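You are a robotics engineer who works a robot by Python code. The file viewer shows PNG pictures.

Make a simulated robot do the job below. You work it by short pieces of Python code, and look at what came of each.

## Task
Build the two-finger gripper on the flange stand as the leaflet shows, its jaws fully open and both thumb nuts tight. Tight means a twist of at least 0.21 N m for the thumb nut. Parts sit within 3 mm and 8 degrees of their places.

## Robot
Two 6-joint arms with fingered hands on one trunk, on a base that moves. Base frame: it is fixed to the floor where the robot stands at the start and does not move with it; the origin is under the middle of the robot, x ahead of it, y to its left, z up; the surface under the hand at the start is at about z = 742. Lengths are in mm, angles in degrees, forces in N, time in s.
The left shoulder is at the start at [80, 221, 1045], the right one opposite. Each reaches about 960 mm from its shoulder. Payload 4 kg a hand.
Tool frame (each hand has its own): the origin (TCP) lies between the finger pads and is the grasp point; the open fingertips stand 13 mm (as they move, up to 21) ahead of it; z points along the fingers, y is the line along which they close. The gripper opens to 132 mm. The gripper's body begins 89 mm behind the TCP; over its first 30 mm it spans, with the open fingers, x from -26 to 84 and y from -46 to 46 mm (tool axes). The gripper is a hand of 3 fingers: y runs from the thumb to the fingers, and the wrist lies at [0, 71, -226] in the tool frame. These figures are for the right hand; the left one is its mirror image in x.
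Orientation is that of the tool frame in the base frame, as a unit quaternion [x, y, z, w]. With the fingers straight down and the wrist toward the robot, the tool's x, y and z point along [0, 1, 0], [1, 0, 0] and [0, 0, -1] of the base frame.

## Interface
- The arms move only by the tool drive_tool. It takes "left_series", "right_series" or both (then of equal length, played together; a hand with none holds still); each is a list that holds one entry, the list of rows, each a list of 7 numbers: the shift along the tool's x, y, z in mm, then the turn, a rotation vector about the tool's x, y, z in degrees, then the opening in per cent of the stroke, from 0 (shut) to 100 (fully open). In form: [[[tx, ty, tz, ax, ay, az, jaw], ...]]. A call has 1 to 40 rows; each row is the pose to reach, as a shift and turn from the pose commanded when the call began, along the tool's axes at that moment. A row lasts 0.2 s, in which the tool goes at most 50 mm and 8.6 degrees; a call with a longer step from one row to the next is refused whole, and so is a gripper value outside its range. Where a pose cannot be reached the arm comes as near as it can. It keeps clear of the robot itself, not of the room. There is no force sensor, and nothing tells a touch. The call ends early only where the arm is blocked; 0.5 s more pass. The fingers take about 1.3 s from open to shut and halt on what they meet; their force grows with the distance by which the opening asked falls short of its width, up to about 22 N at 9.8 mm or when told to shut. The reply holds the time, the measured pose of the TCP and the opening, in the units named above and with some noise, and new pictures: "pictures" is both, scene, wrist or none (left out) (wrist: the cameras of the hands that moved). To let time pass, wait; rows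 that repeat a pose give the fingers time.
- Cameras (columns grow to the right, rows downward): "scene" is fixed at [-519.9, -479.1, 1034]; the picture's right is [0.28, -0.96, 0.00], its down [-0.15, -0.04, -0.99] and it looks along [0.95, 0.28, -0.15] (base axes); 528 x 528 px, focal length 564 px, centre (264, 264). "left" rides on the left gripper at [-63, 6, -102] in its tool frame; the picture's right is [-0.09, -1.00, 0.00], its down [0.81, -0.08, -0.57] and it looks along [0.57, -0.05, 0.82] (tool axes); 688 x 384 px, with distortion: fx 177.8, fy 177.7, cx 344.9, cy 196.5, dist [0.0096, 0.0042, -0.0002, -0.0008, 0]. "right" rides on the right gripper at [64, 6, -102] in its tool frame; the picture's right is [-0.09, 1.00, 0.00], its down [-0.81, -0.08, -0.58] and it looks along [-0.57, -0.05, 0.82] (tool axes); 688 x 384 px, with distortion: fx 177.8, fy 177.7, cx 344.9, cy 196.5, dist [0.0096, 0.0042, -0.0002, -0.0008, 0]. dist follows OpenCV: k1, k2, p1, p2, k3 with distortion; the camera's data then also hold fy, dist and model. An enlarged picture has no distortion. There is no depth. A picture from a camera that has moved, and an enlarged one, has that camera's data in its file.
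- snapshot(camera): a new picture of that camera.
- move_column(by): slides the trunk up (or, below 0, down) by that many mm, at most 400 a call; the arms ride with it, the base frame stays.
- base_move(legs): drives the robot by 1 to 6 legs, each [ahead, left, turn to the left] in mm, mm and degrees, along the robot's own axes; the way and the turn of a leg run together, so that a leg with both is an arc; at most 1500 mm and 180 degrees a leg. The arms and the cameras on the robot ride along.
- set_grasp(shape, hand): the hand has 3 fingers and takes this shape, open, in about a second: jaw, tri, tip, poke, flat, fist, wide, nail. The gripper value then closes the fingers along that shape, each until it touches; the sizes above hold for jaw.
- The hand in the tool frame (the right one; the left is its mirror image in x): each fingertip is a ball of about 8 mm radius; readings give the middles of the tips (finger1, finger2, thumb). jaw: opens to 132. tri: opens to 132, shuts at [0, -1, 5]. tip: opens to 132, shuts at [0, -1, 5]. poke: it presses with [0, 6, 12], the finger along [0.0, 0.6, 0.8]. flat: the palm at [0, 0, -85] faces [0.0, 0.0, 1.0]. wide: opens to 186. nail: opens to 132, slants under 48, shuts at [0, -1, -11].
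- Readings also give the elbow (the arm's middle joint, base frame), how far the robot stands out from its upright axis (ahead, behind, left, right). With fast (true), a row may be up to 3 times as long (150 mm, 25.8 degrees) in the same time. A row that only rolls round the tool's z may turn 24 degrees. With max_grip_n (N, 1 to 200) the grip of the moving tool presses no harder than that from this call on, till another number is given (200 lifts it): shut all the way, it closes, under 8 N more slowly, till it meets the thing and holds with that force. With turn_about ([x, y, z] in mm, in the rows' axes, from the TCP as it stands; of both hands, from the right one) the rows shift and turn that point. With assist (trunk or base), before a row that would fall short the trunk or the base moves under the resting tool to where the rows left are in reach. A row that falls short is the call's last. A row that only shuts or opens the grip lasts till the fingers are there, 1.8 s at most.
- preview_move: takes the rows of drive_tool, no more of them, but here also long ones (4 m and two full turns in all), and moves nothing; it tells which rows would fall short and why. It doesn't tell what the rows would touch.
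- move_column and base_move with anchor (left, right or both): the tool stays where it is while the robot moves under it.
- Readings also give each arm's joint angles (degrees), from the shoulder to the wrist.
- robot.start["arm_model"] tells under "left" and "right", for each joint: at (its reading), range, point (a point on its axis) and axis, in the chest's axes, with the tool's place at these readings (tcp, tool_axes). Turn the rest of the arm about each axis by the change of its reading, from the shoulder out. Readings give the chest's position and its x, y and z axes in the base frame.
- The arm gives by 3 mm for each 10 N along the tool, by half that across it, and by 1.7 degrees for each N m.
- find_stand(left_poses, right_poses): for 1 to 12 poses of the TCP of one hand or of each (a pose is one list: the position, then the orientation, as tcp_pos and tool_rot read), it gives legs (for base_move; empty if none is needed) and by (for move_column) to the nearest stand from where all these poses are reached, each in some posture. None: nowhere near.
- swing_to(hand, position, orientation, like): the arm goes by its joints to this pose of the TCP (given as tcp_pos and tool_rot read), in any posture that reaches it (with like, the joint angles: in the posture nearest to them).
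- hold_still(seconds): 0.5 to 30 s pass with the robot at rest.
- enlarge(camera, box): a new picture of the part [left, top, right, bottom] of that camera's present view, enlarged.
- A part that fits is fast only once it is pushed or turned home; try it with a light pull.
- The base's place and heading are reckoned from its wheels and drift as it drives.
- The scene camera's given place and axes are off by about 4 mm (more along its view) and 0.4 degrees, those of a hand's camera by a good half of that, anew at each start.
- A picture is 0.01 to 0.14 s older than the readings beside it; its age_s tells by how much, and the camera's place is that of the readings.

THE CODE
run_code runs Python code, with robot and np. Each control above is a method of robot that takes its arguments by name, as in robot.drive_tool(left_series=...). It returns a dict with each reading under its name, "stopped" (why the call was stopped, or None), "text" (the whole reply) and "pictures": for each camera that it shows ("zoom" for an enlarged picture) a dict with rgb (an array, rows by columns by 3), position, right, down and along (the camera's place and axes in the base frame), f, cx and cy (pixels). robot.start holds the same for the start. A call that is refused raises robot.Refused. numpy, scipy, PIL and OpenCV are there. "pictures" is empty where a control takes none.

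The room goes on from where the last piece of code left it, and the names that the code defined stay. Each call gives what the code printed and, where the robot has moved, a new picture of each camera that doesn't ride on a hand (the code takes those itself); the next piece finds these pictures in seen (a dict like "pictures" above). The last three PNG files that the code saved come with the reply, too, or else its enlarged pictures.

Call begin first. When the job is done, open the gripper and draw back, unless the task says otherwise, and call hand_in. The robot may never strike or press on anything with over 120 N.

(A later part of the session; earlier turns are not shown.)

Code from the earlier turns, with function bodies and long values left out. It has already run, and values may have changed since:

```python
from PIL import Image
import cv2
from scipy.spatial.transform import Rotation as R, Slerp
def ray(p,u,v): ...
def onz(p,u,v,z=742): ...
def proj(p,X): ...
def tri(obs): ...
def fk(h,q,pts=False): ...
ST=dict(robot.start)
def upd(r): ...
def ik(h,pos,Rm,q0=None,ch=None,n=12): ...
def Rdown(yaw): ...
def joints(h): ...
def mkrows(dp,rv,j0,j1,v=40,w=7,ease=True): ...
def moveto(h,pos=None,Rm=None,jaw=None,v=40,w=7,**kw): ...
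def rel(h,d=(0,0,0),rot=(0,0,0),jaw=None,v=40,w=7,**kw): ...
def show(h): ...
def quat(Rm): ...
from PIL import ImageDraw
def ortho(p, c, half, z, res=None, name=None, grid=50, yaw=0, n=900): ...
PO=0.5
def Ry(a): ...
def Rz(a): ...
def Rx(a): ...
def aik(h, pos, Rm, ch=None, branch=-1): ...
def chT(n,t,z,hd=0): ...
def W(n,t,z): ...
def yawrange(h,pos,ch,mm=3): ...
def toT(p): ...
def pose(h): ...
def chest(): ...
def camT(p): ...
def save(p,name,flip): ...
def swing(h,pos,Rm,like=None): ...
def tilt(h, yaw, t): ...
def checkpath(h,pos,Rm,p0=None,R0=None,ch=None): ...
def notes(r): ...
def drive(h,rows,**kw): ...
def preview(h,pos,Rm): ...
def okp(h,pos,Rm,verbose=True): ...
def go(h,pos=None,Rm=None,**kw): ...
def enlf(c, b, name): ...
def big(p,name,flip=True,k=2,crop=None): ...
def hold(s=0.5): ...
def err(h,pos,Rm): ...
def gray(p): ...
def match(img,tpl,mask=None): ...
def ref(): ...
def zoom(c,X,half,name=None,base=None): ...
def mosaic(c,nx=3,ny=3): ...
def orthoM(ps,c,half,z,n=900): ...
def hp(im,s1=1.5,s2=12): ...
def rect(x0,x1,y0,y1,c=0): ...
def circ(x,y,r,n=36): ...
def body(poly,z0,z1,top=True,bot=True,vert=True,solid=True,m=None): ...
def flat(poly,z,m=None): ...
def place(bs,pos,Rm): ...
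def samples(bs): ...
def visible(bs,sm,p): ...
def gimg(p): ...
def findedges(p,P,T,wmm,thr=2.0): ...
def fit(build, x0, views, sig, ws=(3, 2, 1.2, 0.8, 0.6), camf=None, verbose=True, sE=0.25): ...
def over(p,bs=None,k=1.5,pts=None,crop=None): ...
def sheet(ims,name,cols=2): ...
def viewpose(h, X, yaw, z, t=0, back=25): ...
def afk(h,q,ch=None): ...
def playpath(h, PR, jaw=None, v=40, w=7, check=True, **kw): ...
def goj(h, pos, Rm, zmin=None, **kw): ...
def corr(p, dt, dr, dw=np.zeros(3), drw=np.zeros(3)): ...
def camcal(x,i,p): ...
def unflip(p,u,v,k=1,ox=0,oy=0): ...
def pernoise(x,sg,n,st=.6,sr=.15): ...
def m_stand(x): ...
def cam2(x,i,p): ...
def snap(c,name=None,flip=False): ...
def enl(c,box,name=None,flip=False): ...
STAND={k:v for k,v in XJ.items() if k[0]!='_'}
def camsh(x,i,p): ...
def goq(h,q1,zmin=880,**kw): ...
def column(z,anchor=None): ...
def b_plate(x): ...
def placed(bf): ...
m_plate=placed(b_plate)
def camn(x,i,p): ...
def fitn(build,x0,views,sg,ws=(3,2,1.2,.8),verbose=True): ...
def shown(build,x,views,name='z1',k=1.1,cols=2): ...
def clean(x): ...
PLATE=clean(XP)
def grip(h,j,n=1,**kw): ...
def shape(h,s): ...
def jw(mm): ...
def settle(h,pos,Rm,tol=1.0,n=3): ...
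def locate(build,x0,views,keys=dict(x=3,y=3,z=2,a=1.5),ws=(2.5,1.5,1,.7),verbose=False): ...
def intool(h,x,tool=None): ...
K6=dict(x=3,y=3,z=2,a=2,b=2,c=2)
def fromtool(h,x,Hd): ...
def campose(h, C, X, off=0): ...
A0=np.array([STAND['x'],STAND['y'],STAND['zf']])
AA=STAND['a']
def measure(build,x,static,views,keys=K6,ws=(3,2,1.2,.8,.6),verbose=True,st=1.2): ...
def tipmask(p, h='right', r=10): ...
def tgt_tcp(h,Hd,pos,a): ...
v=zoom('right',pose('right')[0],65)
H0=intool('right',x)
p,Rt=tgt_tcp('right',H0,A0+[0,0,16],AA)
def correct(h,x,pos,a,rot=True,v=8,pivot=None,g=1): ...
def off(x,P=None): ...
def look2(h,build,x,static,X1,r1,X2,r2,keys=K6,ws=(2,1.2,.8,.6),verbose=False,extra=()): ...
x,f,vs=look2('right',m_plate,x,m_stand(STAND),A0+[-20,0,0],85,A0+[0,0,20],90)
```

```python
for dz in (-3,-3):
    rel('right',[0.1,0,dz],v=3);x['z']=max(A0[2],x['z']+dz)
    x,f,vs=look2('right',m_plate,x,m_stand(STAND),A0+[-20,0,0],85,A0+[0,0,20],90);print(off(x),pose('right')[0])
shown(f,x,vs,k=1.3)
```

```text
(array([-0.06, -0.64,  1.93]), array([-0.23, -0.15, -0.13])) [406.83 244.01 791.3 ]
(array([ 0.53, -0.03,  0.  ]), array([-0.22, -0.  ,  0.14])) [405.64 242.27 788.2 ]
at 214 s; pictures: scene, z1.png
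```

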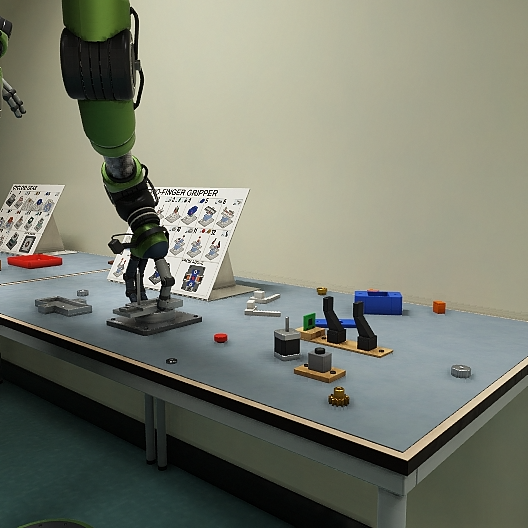

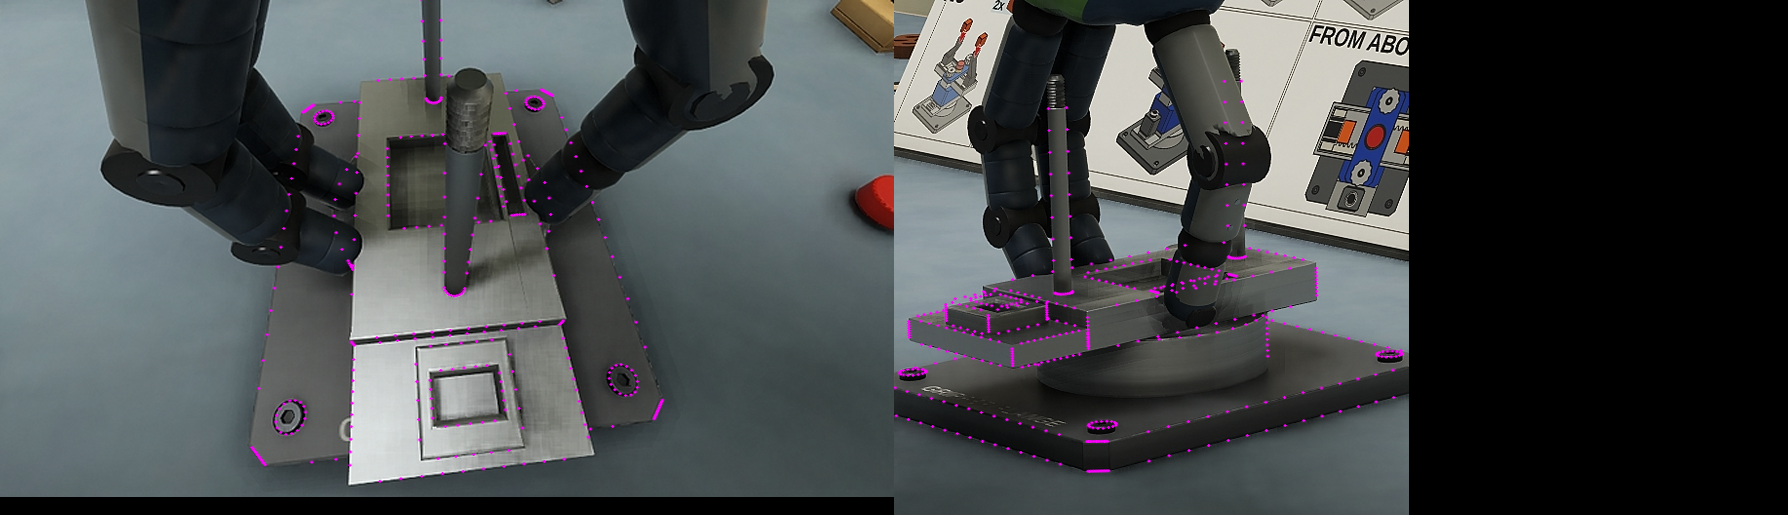

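```python
rel('right',[0,0,-2.5],v=3);print(pose('right')[0]);rel('right',[0,0,3],v=3)
grip('right',jw(66));grip('right',jw(85));go('right',pose('right')[0]+[0,0,110],v=25)
x,f,vs=look2('right',m_plate,x,m_stand(STAND),A0+[-10,0,10],90,A0+[0,0,20],90);print(off(x))
PL=dict(PLATE,x=x['x'],y=x['y'],z=A0[2],a=x['a'])
VM=[];VB=[]
MC=np.array([416,-96,770.]);BC=np.array([537,-49,775.])
go('right',[430,-60,890],Rdown(110),jaw=100);hold(.5);VM.append(zoom('right',MC,45));VB.append(zoom('right',BC,45))
go('right',[440,-90,870],Rdown(160));hold(.5);VM.append(zoom('right',MC,45))
go('right',[540,-55,880],Rdown(170));hold(.5);VB.append(zoom('right',BC,45));VM.append(zoom('right',MC,45))
go('right',[540,-75,880],tilt('right',170,25));hold(.5);VB.append(zoom('right',BC,45))
VM.append(zoom('scene',MC,45));VB.append(zoom('scene',BC,45))
sheet([over(p,k=1.1 if p['cam']!='scene' else .8) for p in VM],'z1');sheet([over(p,k=1.1 if p['cam']!='scene' else .8) for p in VB],'z2')
```

```text
[406.27 243.54 789.2 ]
(array([-0.08, -0.49,  0.08]), array([-0.35,  0.  ,  0.01]))
Traceback (most recent call last):
  File "code46", line 9, in <module>
    go('right',[440,-90,870],Rdown(160));hold(.5);VM.append(zoom('right',MC,45))
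    ~~^^^^^^^^^^^^^^^^^^^^^^^^^^^^^^^^^^
  File "code16", line 12, in go
    if m<0.5 or j>40: raise Exception(f'path bad {m} {j} {q}')
                      ^^^^^^^^^^^^^^^^^^^^^^^^^^^^^^^^^^^^^^^^
Exception: path bad -6.6 355.1 [ 39.11 -21.03   0.    97.71  18.98 -39.58 150.67]
at 222 s; pictures: scene, 459_zoom.png, 464_zoom.png, 466_zoom.png
```

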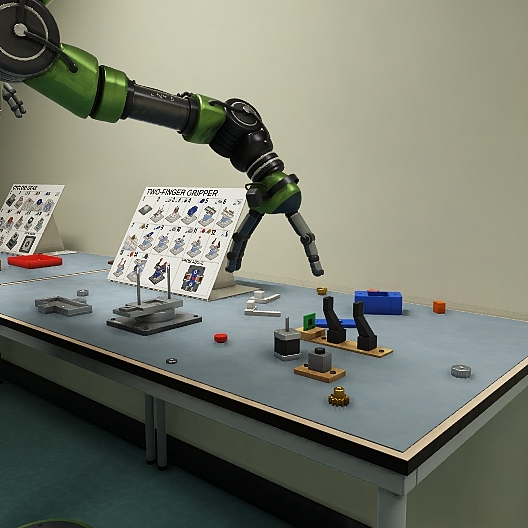

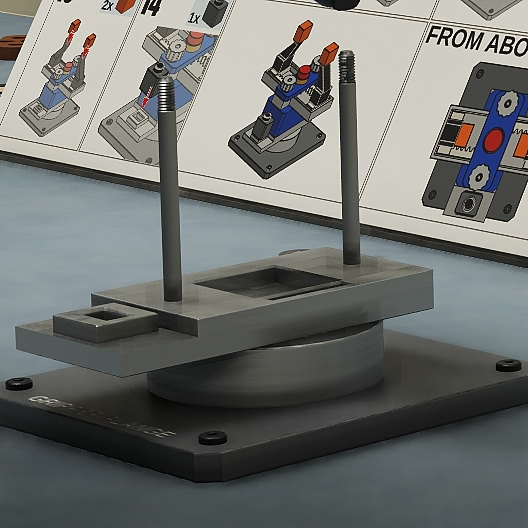

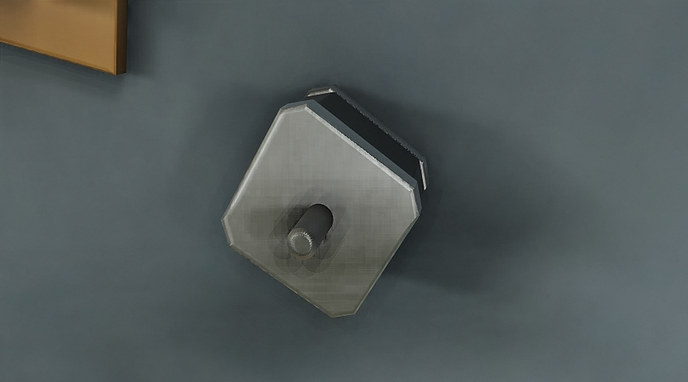

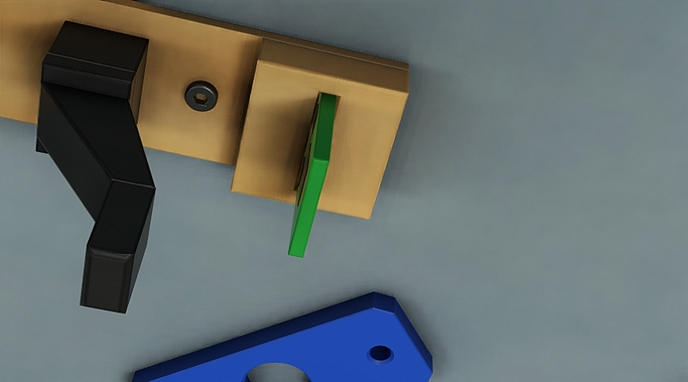

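```python
go('right',[500,-55,880],tilt('right',130,-5));hold(.5);VB.append(zoom('right',BC,45))
go('right',[470,-55,860],tilt('right',60,10));hold(.5);VB.append(zoom('right',BC,45))
go('right',[400,-70,860],tilt('right',70,5));hold(.5);VM.append(zoom('right',MC,45))
go('right',[380,-90,870],tilt('right',100,10));hold(.5);VM.append(zoom('right',MC,45))
VM.append(zoom('scene',MC,45));VB.append(zoom('scene',BC,45))
def raw(V,name,k=1.0,cols=2): sheet([over(p,k=k if p['cam']!='scene' else k*382/528) for p in V],name,cols)
raw(VM,'z1');raw(VB,'z2')
```

```text
right hand would fall short: row 3, 4, 5 (row 3: the arm would meet the robot's body; short by 4.0 mm and 4.0 degrees; no clear posture reaches the last pose from here; it does with the base 100.0 mm ahead and 0.0 to the left; it does with the tool turned by [-8.0, 13.0, -2.0] degrees about the base axes; with assist the robot looks for a place from which the rows are in reach)
Traceback (most recent call last):
  File "code47", line 5, in <module>
    go('right',[380,-90,870],tilt('right',100,10));hold(.5);VM.append(zoom('right',MC,45))
    ~~^^^^^^^^^^^^^^^^^^^^^^^^^^^^^^^^^^^^^^^^^^^^
  File "code16", line 13, in go
    if not okp(h,pos,Rm): raise Exception('preview bad')
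                          ^^^^^^^^^^^^^^^^^^^^^^^^^^^^^^
Exception: preview bad
at 229 s; pictures: scene, 472_zoom.png, 477_zoom.png, 482_zoom.png
```

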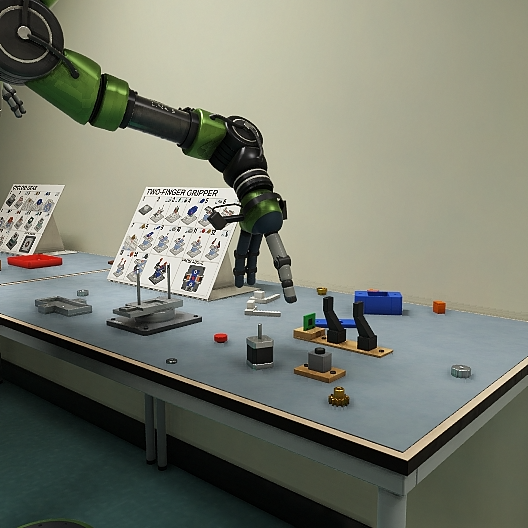

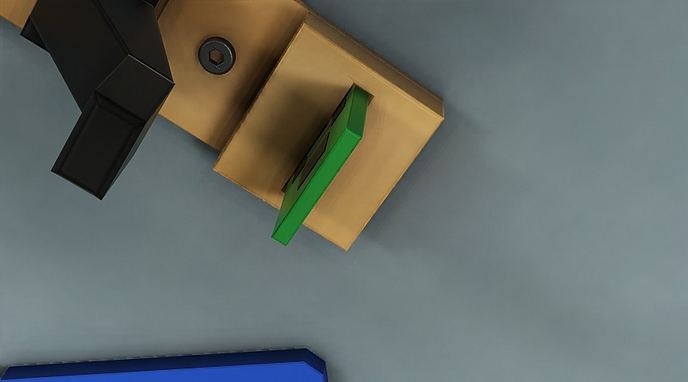

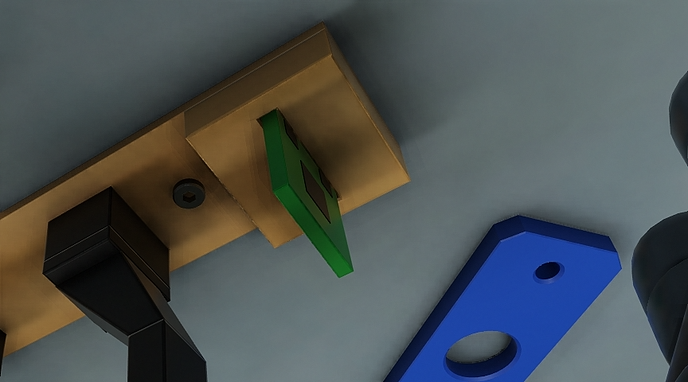

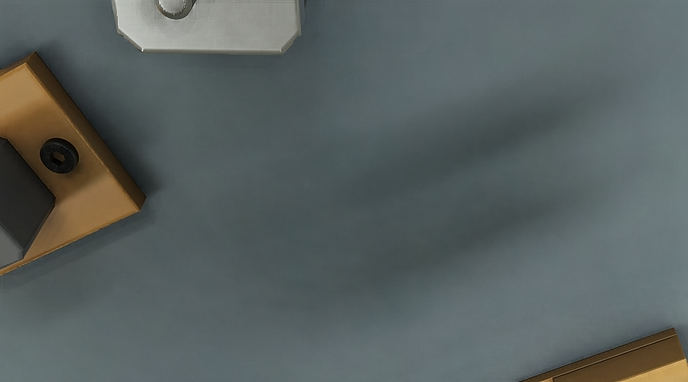

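```python
show('right');print(ST['text'])
S2=snap('scene');print('motor now',onz(S2,260,363),'before',onz(S2,287,356))
import os,glob
print(sorted(os.listdir('.'),key=lambda f:os.path.getmtime(f))[-25:])
for p in VB+VM: print(p['position'],p['tool'][0],p['tool'][1][:,2])
b=snap('right','z1')
```

```text
right [398.52 -69.77 860.3 ] yaw 69.9 z [0.087, -0.027, -0.996] gap 131.8 q [ 20.3 -21.5   0.   96.1 -41.5 -74.4 -76.3] t 229.3
time: 229.3
left_tcp_pos: [803.6, 692.0, 1224.8]
left_tool_rot: [0.95, 0.052, 0.296, -0.081]
left_finger_gap: 131.9
left_shape: jaw
left_fingertips: [[-12.2, 74.1, 4.7], [12.4, 74.6, 4.3], [-0.2, -75.6, 4.2]]
left_joint angles: [56.0, 4.8, 0.0, 125.9, -28.9, -80.2, -111.1]
left_elbow: [444.6, 429.6, 1205.8]
right_tcp_pos: [334.9, -227.0, 860.3]
right_tool_rot: [0.377, 0.925, -0.015, 0.043]
right_finger_gap: 131.8
right_shape: jaw
right_fingertips: [[12.2, 73.7, 6.0], [-12.2, 74.2, 4.8], [0.1, -75.0, 4.2]]
right_joint angles: [20.3, -21.5, 0.0, 96.1, -41.5, -74.4, -76.3]
right_elbow: [138.8, 57.3, 1213.6]
trunk travel left (down, up): [-830.0, 10.0]
robot x, y, heading: [224.7, 220.4, -24.0]
stands out: [402.0, 290.0, 742.0, 452.0]
chest position: [229.6, 222.2, 1574.2]
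chest axes: [[0.9152, -0.403, -0.0009], [0.403, 0.9152, -0.0006], [0.0011, 0.0002, 1.0]]
motor now [365.04 -86.11 742.  ] before [420.94 -96.56 742.  ]
['now.json', 'printed.txt', 'scene.png', 'map.png', 'z3.png', 'left.png', 'right.png', 'z2.png', 'z1.png', '.new', '.shown', '.mark', 'pics', '.link']
[370.81 -74.1  991.83] [432.   -58.89 888.2 ] [ 0.   -0.01 -1.  ]
[454.33 -84.12 986.15] [499.93 -55.11 880.1 ] [-0.07 -0.05 -1.  ]
[400.67  -9.56 949.26] [468.59 -55.16 858.9 ] [ 0.15 -0.09 -0.99]
[370.81 -74.1  991.83] [432.   -58.89 888.2 ] [ 0.   -0.01 -1.  ]
[331.33 -38.01 957.9 ] [398.52 -69.77 860.3 ] [ 0.09 -0.03 -1.  ]
at 229 s; pictures: z1.png
```

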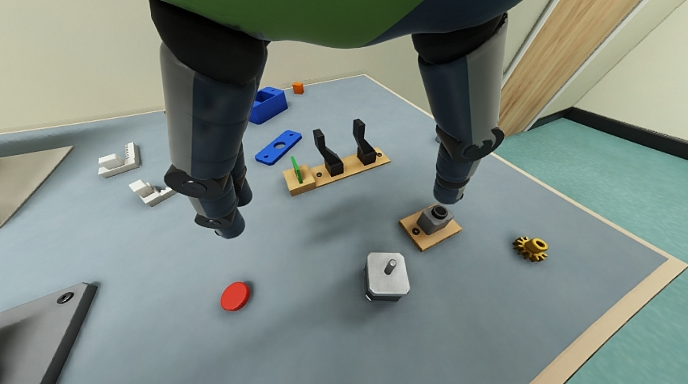

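```python
MC=np.array([360,-86,770.])
VM=[zoom('right',MC,45)]
go('right',[385,-70,880],tilt('right',100,-5));hold(.5);VM.append(zoom('right',MC,45))
VM.append(zoom('scene',MC,45));VB.append(zoom('scene',BC,45))
def raw(V,name,k=1.0,cols=2): sheet([over(p,k=k if p['cam']!='scene' else k*382/528) for p in V],name,cols)
raw(VM+[VB[-1]],'z1',1.2)
def o2(ps,c,half,z,name,n=450,grid=10):
    ims=[]
    for p in ps:
        ortho(p,c,half,z,name='tmp',grid=grid,n=n);ims.append(np.array(Image.open('tmp.png')))
    os.remove('tmp.png');sheet(ims,name,3)
o2(VM[:2],MC[:2],40,780,'z2');o2(VB[:3],BC[:2],40,785,'z3')
```

```text
at 231 s; pictures: scene, z1.png, z2.png, z3.png
```

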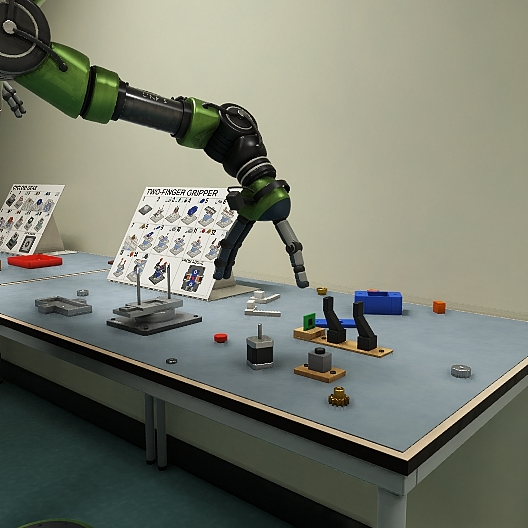

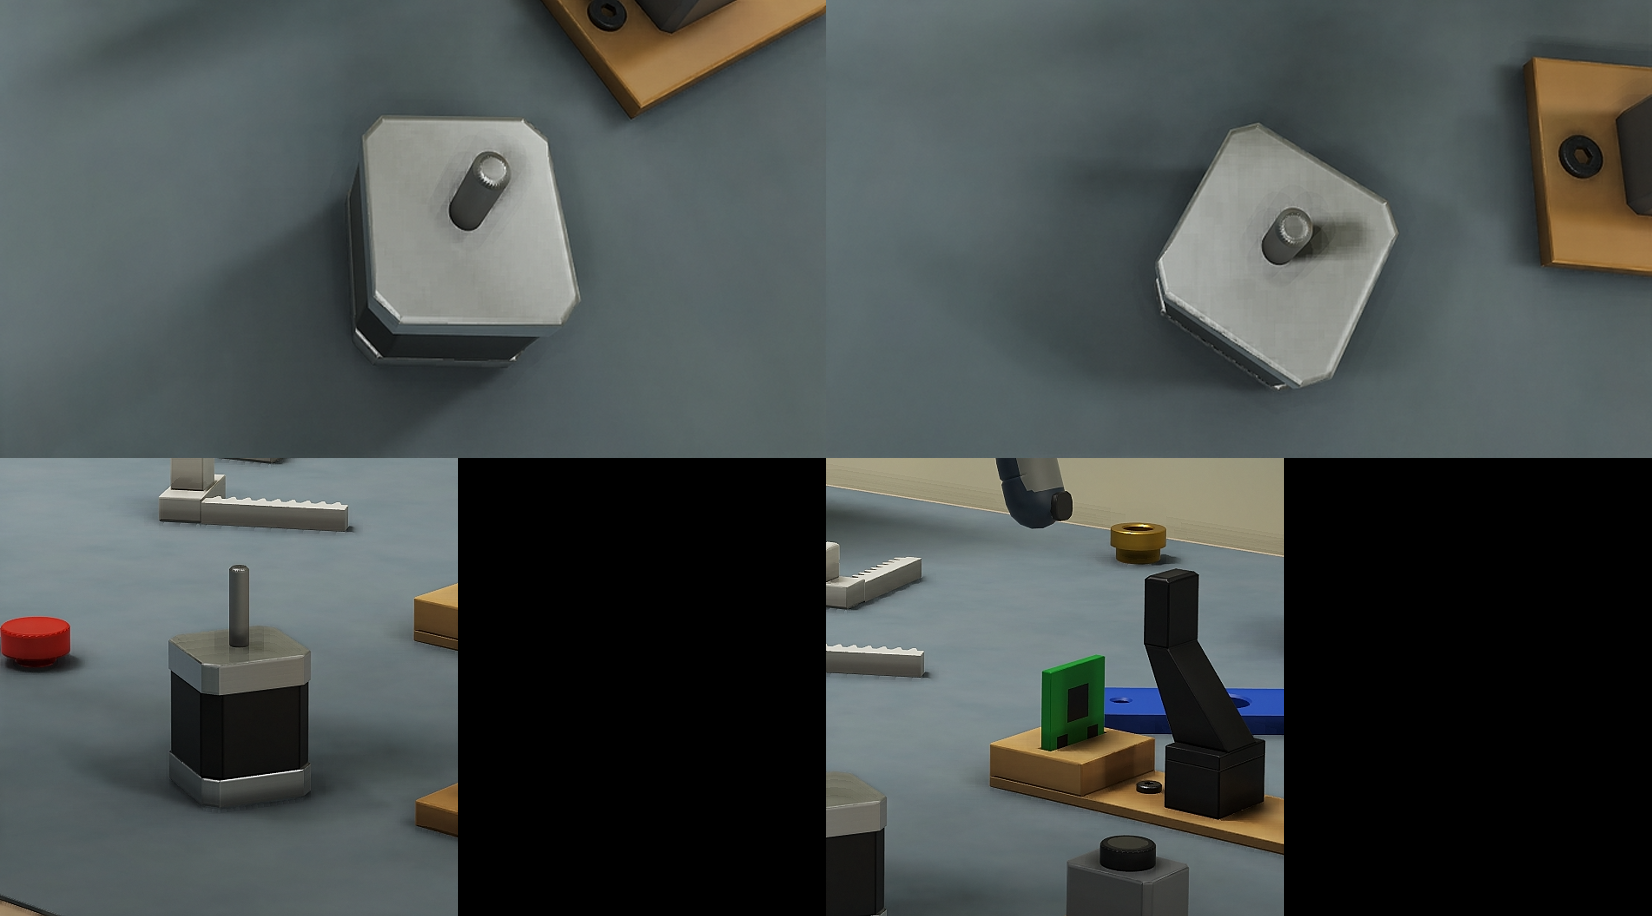

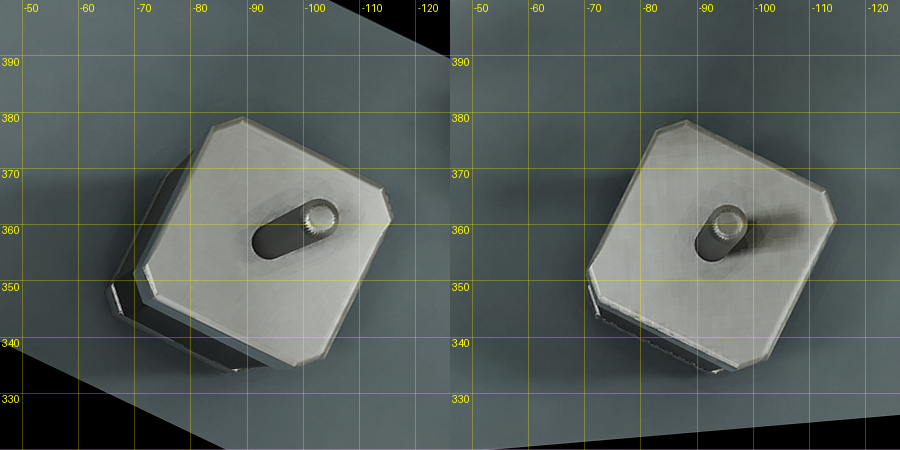

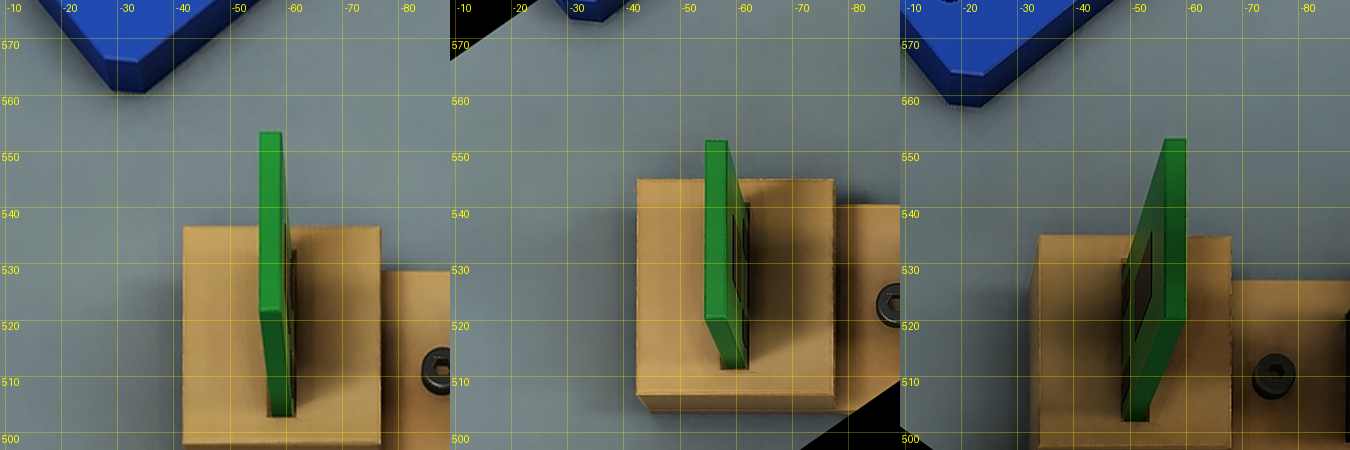

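```python
ZT=741.5
def b_motor(x):
    w=x['w']/2;P=rect(-w,w,-w,w,x['ch'])
    return [body(P,x['h']-8,x['h'],m=5),body(P,0,8,m=5),body(rect(-w+.6,w-.6,-w+.6,w-.6,x['ch']),8,x['h']-8,top=False,bot=False),body(circ(0,0,x['r'],24),x['h'],x['hs'],top=False),flat(circ(0,0,x['r']-.6,16),x['hs'])]
m_motor=placed(b_motor)
x=dict(x=356.5,y=-93,z=ZT,a=-26,w=36,ch=4,h=40,r=3,hs=62)
XM=fitn(m_motor,x,VM,dict(x=2,y=2,z=1,a=2,w=1,ch=.5,h=2,r=.3,hs=3));
def b_board(x): return [body(rect(-x['w']/2,x['w']/2,-x['t']/2,x['t']/2),0,x['h'],bot=x.get('free',0))]
m_board=placed(b_board)
x=dict(x=536.5,y=-57.3,z=759,a=0,w=32,t=4,h=26)
XB=fitn(m_board,x,VB,dict(x=2,y=2,a=2,w=1,t=.5,h=2,c=1) if x.update(c=0) is None else 0)
shown(m_motor,XM,VM,'z1',.9,3);shown(m_board,XB,VB,'z2',1,2)
print(tri([unflip(VB[3],1043,751,458/528,826,458)]+[(VB[0],*proj(VB[0],[520.5,-55.3,759])[0])]))
```

```text
fit {'x': (356.24, 0.43), 'y': (-92.36, 0.44), 'z': (741.33, 0.79), 'a': (-26.81, 0.29), 'w': (35.17, 0.17), 'ch': (4.16, 0.12), 'h': (41.91, 0.24), 'r': (3.01, 0.09), 'hs': (65.74, 0.45)} n [219, 177, 256] med [0.24, 0.16, 0.09]
fit {'x': (535.9, 0.73), 'y': (-57.09, 0.38), 'a': (-0.17, 0.33), 'w': (31.59, 0.26), 't': (4.02, 0.14), 'h': (27.25, 1.01), 'c': (0.06, 0.45)} n [64, 64, 64, 64] med [0.04, 0.06, 0.02, 0.06]
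(array([522.9 , -54.88, 755.1 ]), [0.17, 0.17])
at 231 s; pictures: z1.png, z2.png
```

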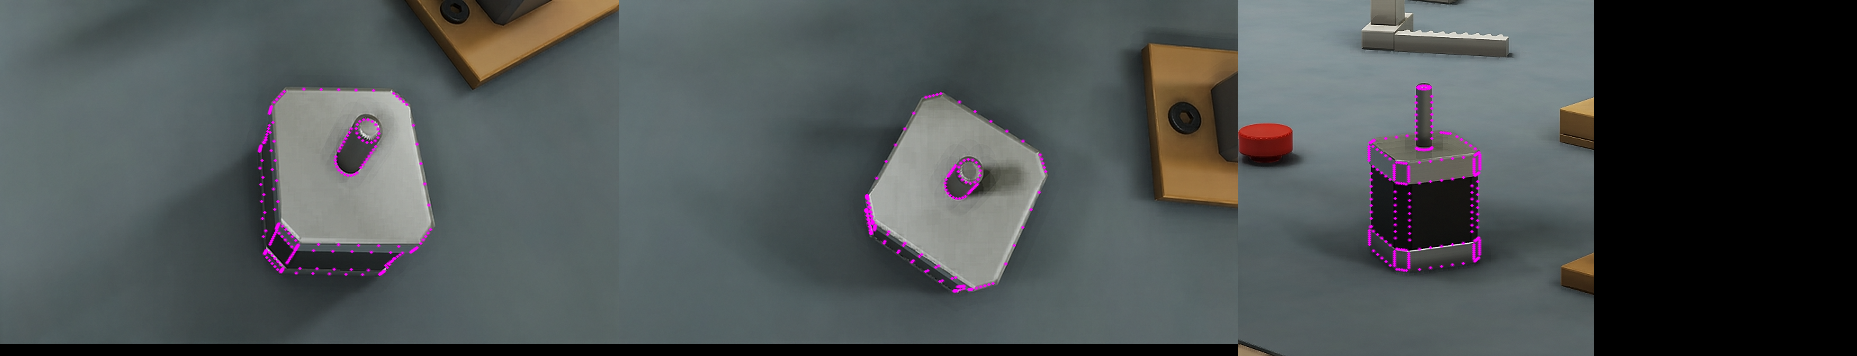

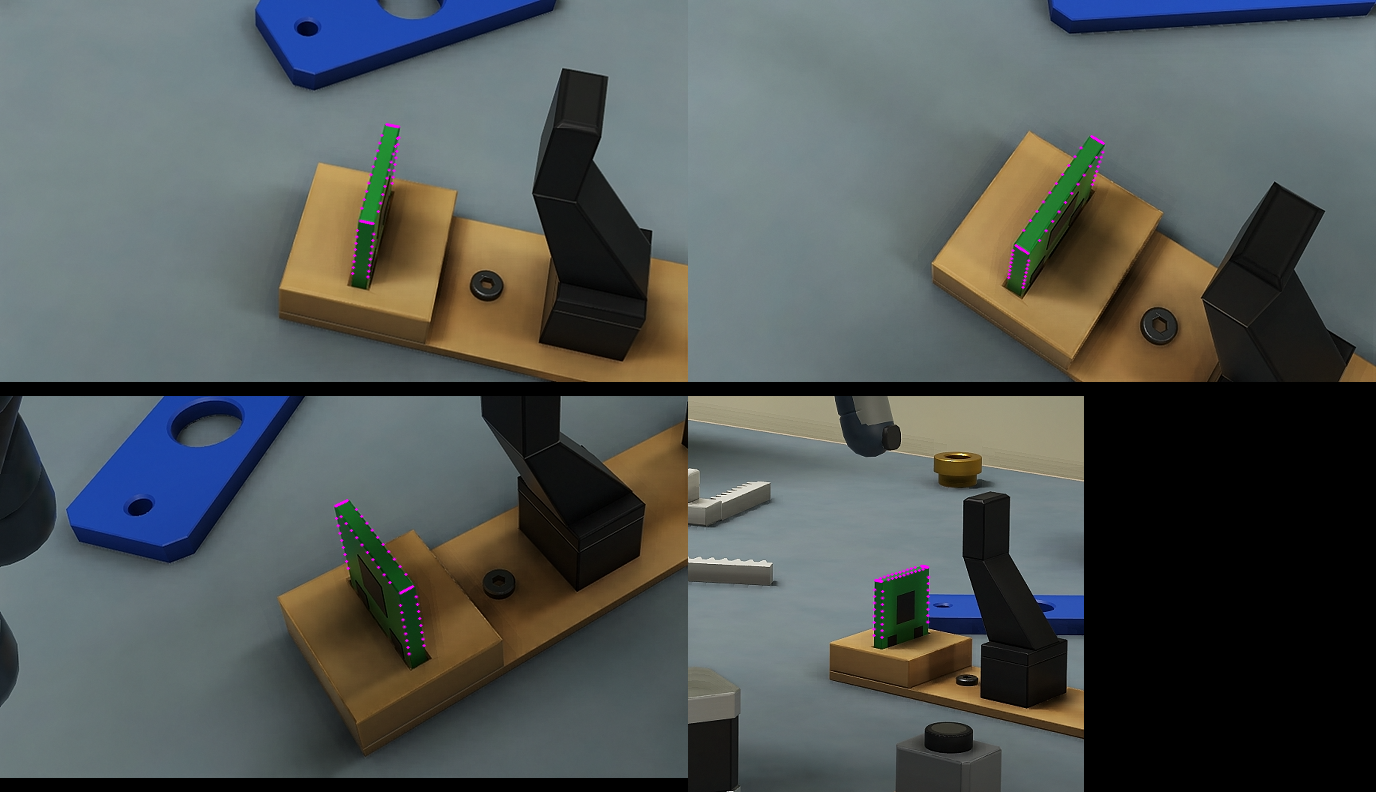

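```python
MOTOR=clean(XM);BOARD=clean(XB)
S0=snap('scene');P0=np.array([480,120,900.]);d=P0-S0['position'];hd=np.degrees(np.arctan2(d[1],d[0]));dep=np.degrees(np.arctan2(-d[2],np.hypot(d[0],d[1])));print(hd,dep,S0['position'])
go('right',[430,20,900],Rdown(110));go('right',P0,tilt('right',hd+90,-dep*.7))
def toolview(p,h,ax=(1,2),rng=((-100,100),(-140,25)),k=3,at=0):
    t,Rc=pose(h);a=np.arange(rng[0][0]*k,rng[0][1]*k)/k;b=np.arange(rng[1][0]*k,rng[1][1]*k)/k;A,B=np.meshgrid(a,b)
    X=np.full(A.shape+(3,),float(at));X[...,ax[0]]=A;X[...,ax[1]]=B;uv=proj(p,X.reshape(-1,3)@Rc.T+t).reshape(A.shape+(2,)).astype(np.float32)
    I=Image.fromarray(cv2.remap(p['rgb'],uv[...,0]-PO,uv[...,1]-PO,cv2.INTER_CUBIC));d=ImageDraw.Draw(I,'RGBA')
    for g in range(-200,200,20):
        u=(g-rng[0][0])*k;d.line([(u,0),(u,2000)],fill=(255,255,0,90));d.text((u+2,2),str(g),fill=(255,255,0,255))
        v=(g-rng[1][0])*k;d.line([(0,v),(2000,v)],fill=(255,255,0,90));d.text((2,v),str(g),fill=(255,255,0,255))
    return np.array(I)
ims=[]
for s,mm in [('jaw',60),('jaw',30),('jaw',10),('nail',30)]:
    if s!=ST['right_shape']: shape('right',s)
    grip('right',jw(mm),2);ims.append(toolview(zoom('scene',P0+[0,0,55],105),'right'));print(ST['right_finger_gap'],ST['right_fingertips'])
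shape('right','jaw');grip('right',jw(30))
go('right',P0,Rdown(hd+125));
ims.append(over(zoom('scene',P0+[0,0,55],105),k=.9))
sheet(ims,'z1',3)
```

```text
45.31586797005517 7.00568087191499 [-284.73 -653.21 1033.64]
59.9 [[12.1, 38.0, 5.0], [-11.6, 37.7, 5.6], [-0.4, -38.9, 4.4]]
31.3 [[12.2, 22.7, 5.2], [-12.7, 23.8, 4.8], [0.0, -23.4, 4.7]]
10.7 [[12.6, 13.5, 5.0], [-11.3, 12.8, 5.0], [0.0, -15.5, 4.5]]
29.1 [[13.0, 22.6, -11.0], [-12.1, 21.9, -10.0], [0.0, -22.8, -13.3]]
at 248 s; pictures: scene, z1.png
```

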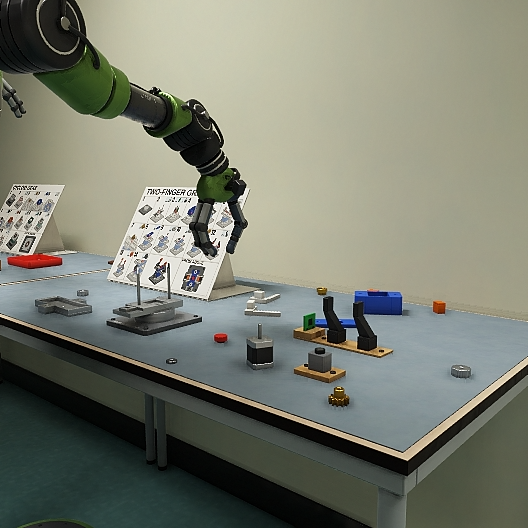

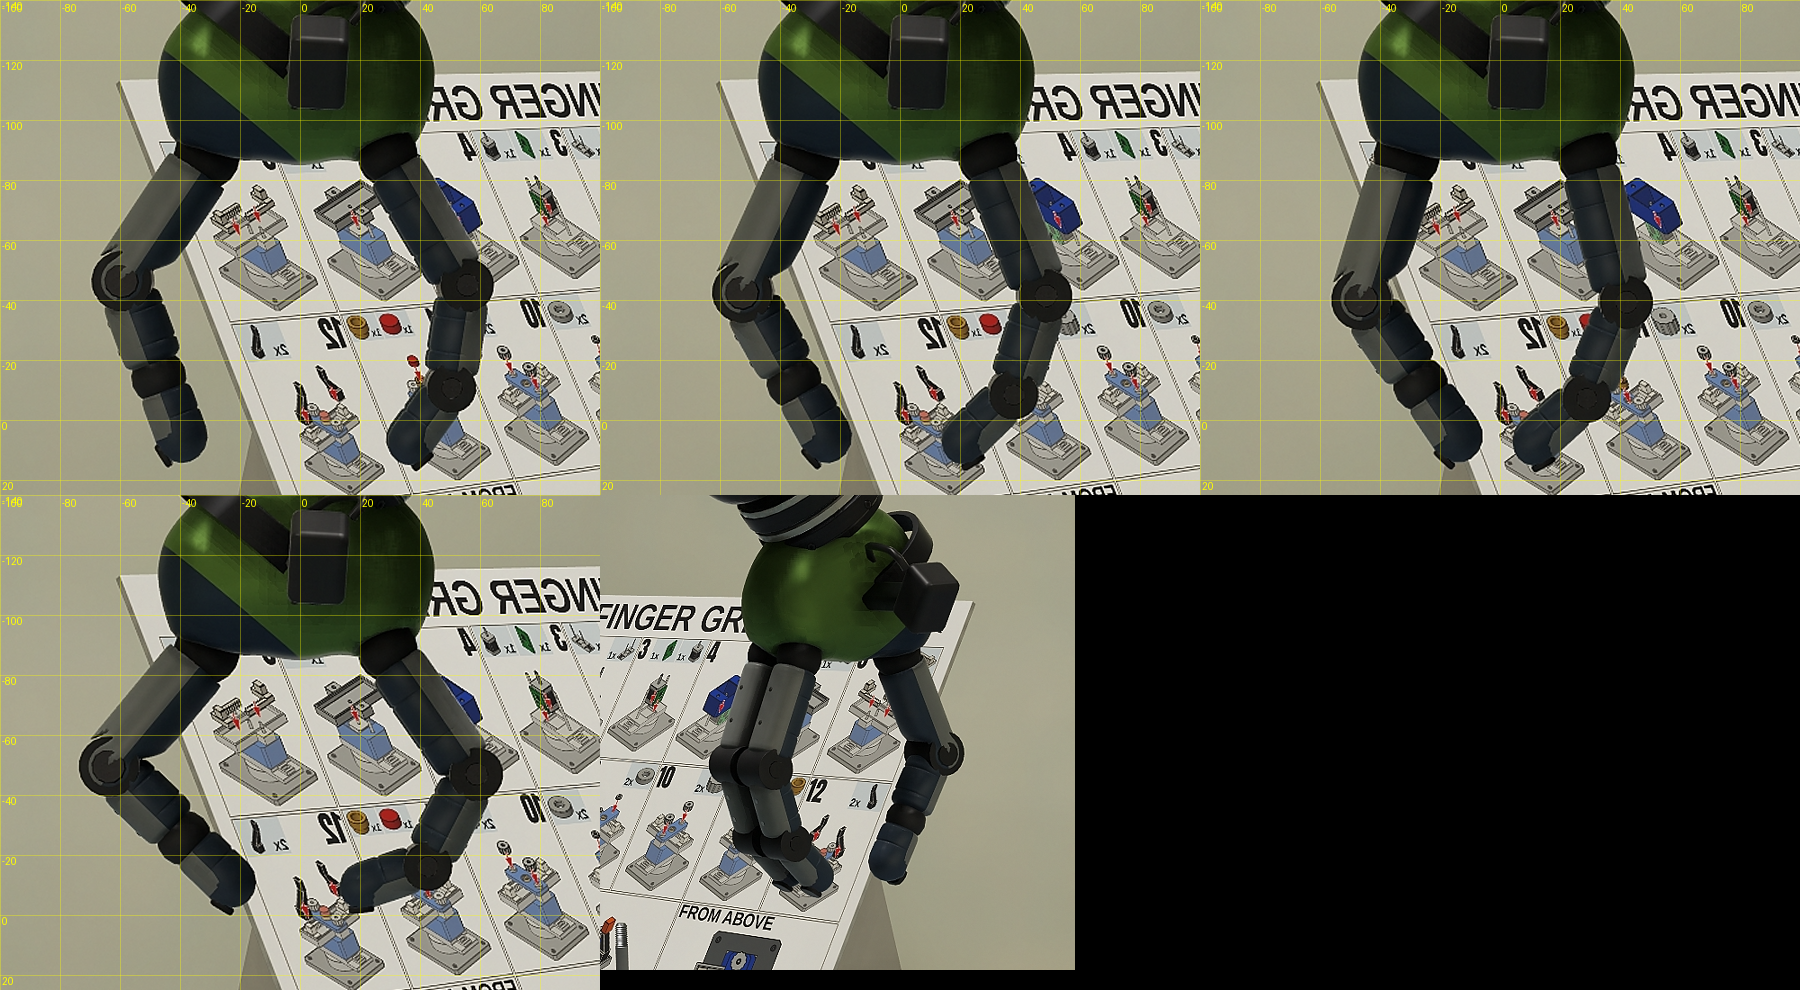

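```python
go('right',P0,Rdown(130),jaw=100);FC=np.array([536,-145,785.])
VF=[]
go('right',[470,-120,900],tilt('right',100,8));hold(.5);VF.append(zoom('right',FC,60))
go('right',[520,-120,900],tilt('right',130,-5));hold(.5);VF.append(zoom('right',FC,60))
VF.append(zoom('scene',FC,65))
raw(VF,'z1',1.2)
o2(VF[:2],FC[:2],60,825,'z2',n=600);o2(VF[:2],FC[:2],60,746,'z3',n=600)
```

```text
at 254 s; pictures: scene, z1.png, z2.png, z3.png
```

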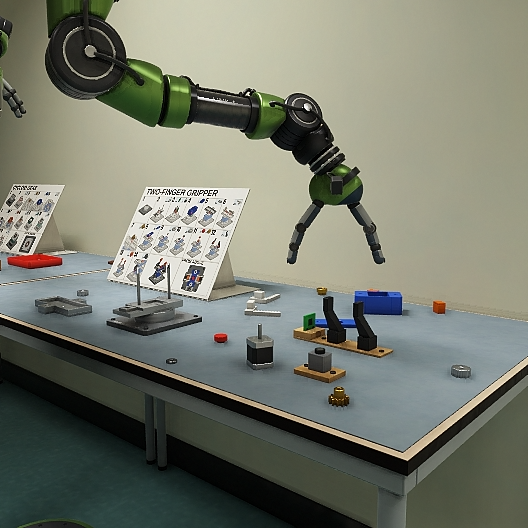

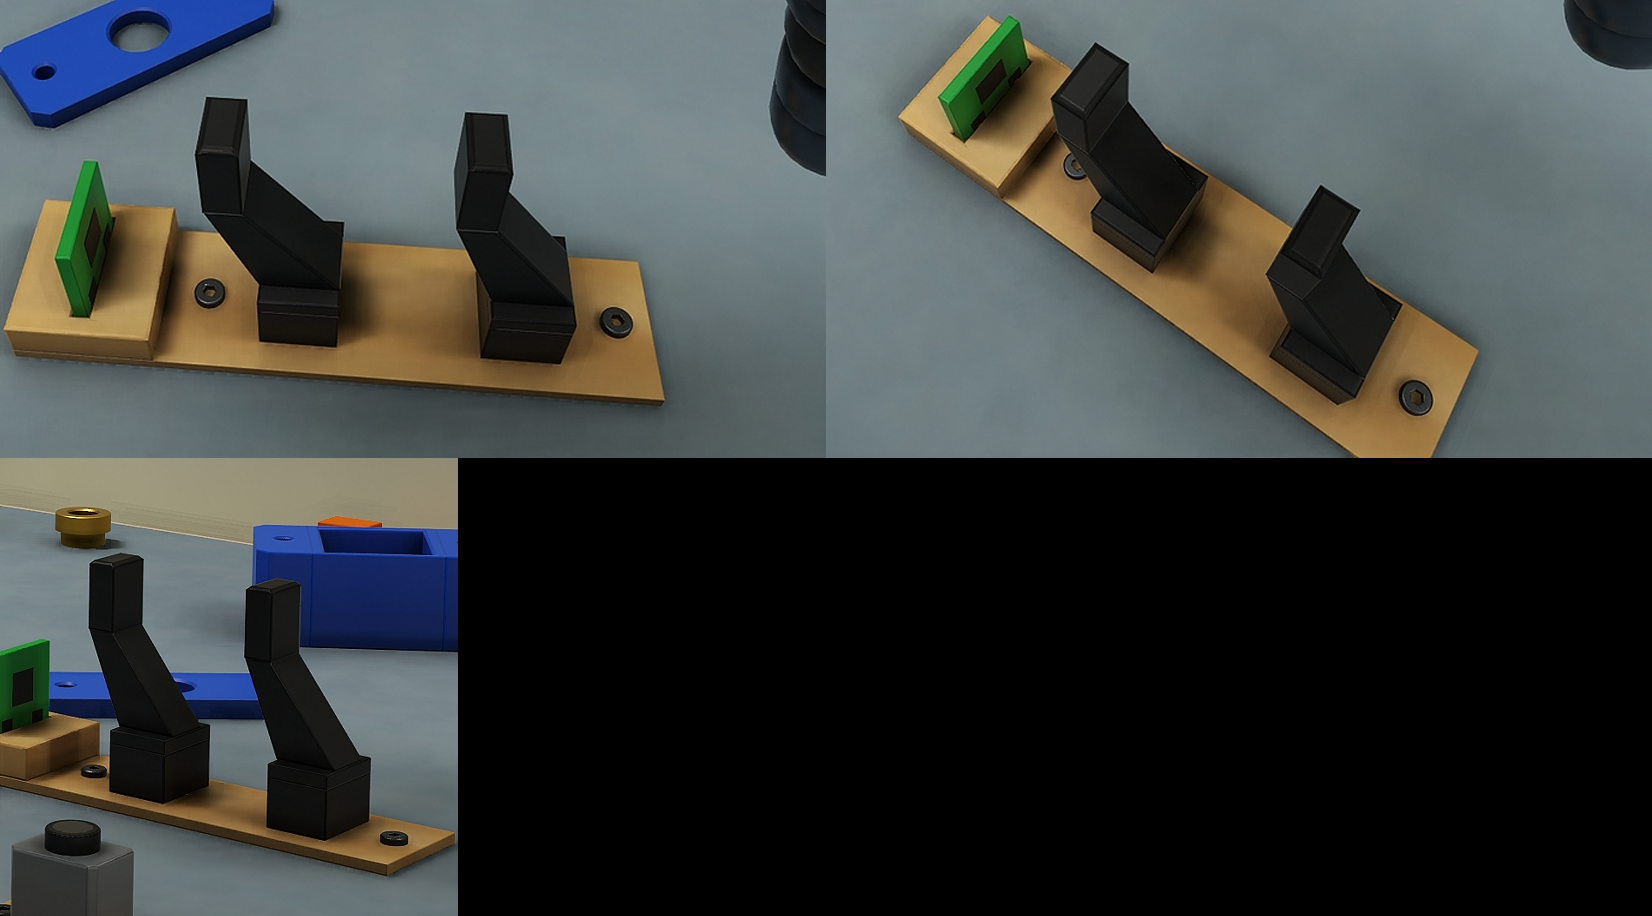

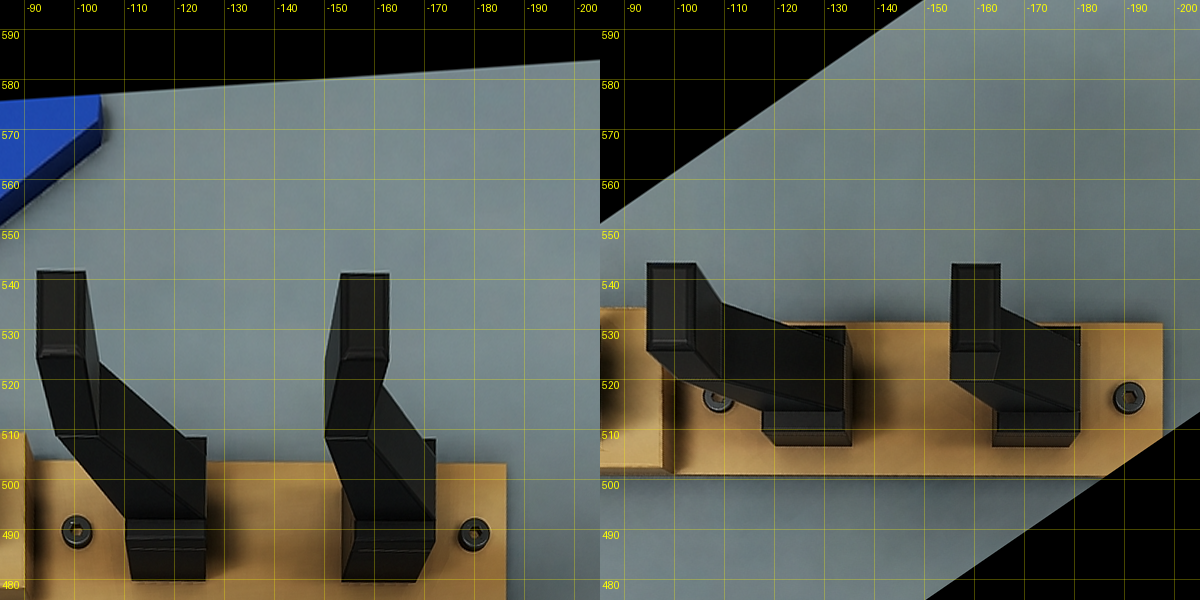

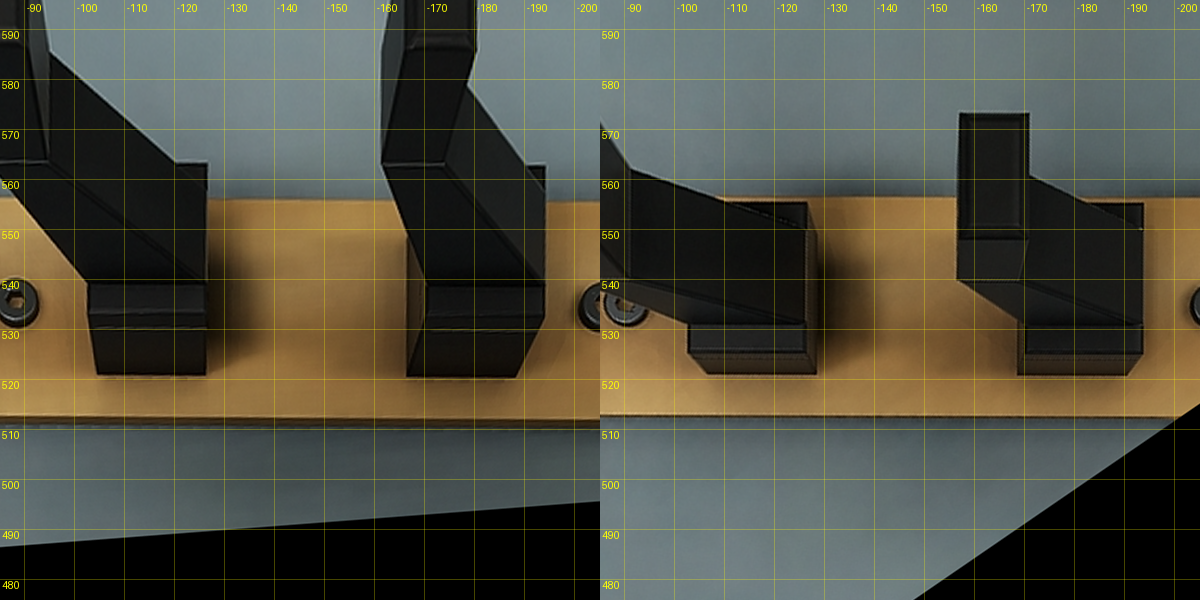

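```python
def slant(p0,z0,p1,z1):
    # slanted bar as thin solid slices (for hiding and clearance only)
    return [body(p0+(p1-p0)*(i+.5)/5,z0+(z1-z0)*i/5,z0+(z1-z0)*(i+1)/5,top=False,bot=False,vert=False) for i in range(5)]
def b_fing(x):
    T=rect(-x['tl'],x['tl'],x['ty_']-x['tw'],x['ty_']+x['tw'])
    return [body(rect(-x['bl'],x['bl'],-x['bw'],x['bw']),0,x['bh'],m=7),body(T,x['t0'],x['t1'],m=6)]+slant(rect(-x['tl'],x['tl'],-x['bw'],x['bw']),x['bh'],T,x['t0'])
m_fing=placed(b_fing)
def m_2f(x): return m_fing(x)+m_fing(dict(x,x=x['x2'],y=x['y2']))
x=dict(x=535,y=-116,x2=535,y2=-178,z=745.5,a=0,bl=14,bw=11,bh=21,tl=9,tw=5,ty_=18,t0=53,t1=77)
XF=fitn(m_2f,x,VF,dict(x=2,y=2,x2=2,y2=2,z=1,a=1,bl=1,bw=1,bh=2,tl=1,tw=1,ty_=2,t0=3,t1=3));shown(m_2f,XF,VF,'z1',1.1)
FING=clean(XF)
HG={10:dict(t=[(-15,4.5),(-48,-41),(-31,-88)],f=[(13,5),(29,-7),(42,-40),(29,-89)]),30:dict(t=[(-24,4.5),(-52,-42),(-31,-88)],f=[(23,5),(37,-8),(48.5,-41),(29,-89)]),
    60:dict(t=[(-39,4.5),(-60,-46),(-31,-88)],f=[(38,5),(50,-10),(56,-45),(29,-89)]),132:dict(t=[(-75,4.5),(-58,-44),(-31,-88)],f=[(74,5),(70,-14),(56,-45),(29,-89)])}
def handpts(gap,skip=0):
    gs=sorted(HG);out=[]
    def I(k):
        A=np.array([HG[g][k] for g in gs],float);gp=max(gap,0)
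        if gp<10: return A[0]+(A[1]-A[0])*(gp-10)/20
        return np.array([[np.interp(gp,gs,A[:,i,j]) for j in(0,1)] for i in range(A.shape[1])])
    for xo,k,r in((0,'t',9.3),(12,'f',8.7),(-12,'f',8.7)):
        C=I(k)
        for a,b in zip(C,C[1:]):
            for s in np.linspace(0,1,9): q=a+(b-a)*s;out.append([xo,q[0],q[1],r if q[1]>-45 else r+1.5])
    for yy in(-20,0,20): out.append([0,yy,-112,27])
    out.append([68,6,-115,18])
    return np.array(out)
def sdist(bs,P):
    best=np.full(len(P),1e9)
    for b in bs:
        if not b['solid']: continue
        t,Rm=b.get('T',(np.zeros(3),np.eye(3)));Q=(P-t)@Rm;A=b['poly'];d=np.roll(A,-1,0)-A
        w=Q[:,None,:2]-A;s=np.clip((w*d).sum(2)/(d*d).sum(1),0,1);e=np.linalg.norm(w-s[...,None]*d,axis=2).min(1)
        ins=((d[:,0]*w[...,1]-d[:,1]*w[...,0])>=0).all(1);dz=np.maximum(b['z0']-Q[:,2],Q[:,2]-b['z1'])
        e=np.where(ins,-e,e);best=np.minimum(best,np.where((e<0)&(dz<0),np.maximum(e,dz),np.hypot(np.maximum(e,0),np.maximum(dz,0))))
    return best
def clear(bs,pos,Rm,gap):
    H=handpts(gap);d=sdist(bs,H[:,:3]@Rm.T+pos)-H[:,3];return round(float(d.min()),1),H[d.argmin(),:3].round()
top=BOARD['z']+BOARD['h']
for yaw in (90,-90):
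  for t in (0,25,35,45,-35):
    for dz in (4,8,11):
        Rm=tilt('right',yaw,t);c=np.array([BOARD['x'],BOARD['y'],top-dz]);pos=c-Rm[:,2]*5
        print(yaw,t,dz,[clear(m_2f(FING),pos,Rm,g)[0] for g in (2,12)],end=' | ')
    print()
```

```text
fit {'x': (535.29, 0.52), 'y': (-116.39, 0.42), 'x2': (535.02, 0.51), 'y2': (-178.36, 0.42), 'z': (745.0, 0.73), 'a': (-0.36, 0.29), 'bl': (13.97, 0.13), 'bw': (10.96, 0.09), 'bh': (21.94, 0.23), 'tl': (8.85, 0.13), 'tw': (5.02, 0.07), 'ty_': (18.87, 0.12), 't0': (54.17, 0.3), 't1': (77.26, 0.28)} n [221, 222, 229] med [0.09, 0.1, 0.1]
90 0 4 [-11.5, -14.2] | 90 0 8 [-12.7, -14.2] | 90 0 11 [-12.7, -14.2] | 
90 25 4 [-5.8, -6.4] | 90 25 8 [-5.8, -6.4] | 90 25 11 [-5.8, -6.4] | 
90 35 4 [-1.9, -4.1] | 90 35 8 [-1.9, -3.8] | 90 35 11 [-1.9, -3.3] | 
90 45 4 [0.2, -1.4] | 90 45 8 [1.1, -0.9] | 90 45 11 [1.2, -0.8] | 
90 -35 4 [-1.2, -3.3] | 90 -35 8 [-0.9, -3.0] | 90 -35 11 [-0.9, -2.5] | 
-90 0 4 [-6.0, -6.0] | -90 0 8 [-6.0, -6.1] | -90 0 11 [-6.0, -6.1] | 
-90 25 4 [-9.3, -11.1] | -90 25 8 [-10.8, -12.4] | -90 25 11 [-10.8, -12.4] | 
-90 35 4 [-7.5, -9.5] | -90 35 8 [-7.5, -9.5] | -90 35 11 [-7.5, -9.5] | 
-90 45 4 [-4.6, -7.8] | -90 45 8 [-4.6, -7.8] | -90 45 11 [-4.6, -7.8] | 
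-90 -35 4 [-7.6, -9.6] | -90 -35 8 [-7.6, -9.6] | -90 -35 11 [-7.6, -9.6] |
at 254 s; pictures: z1.png
```

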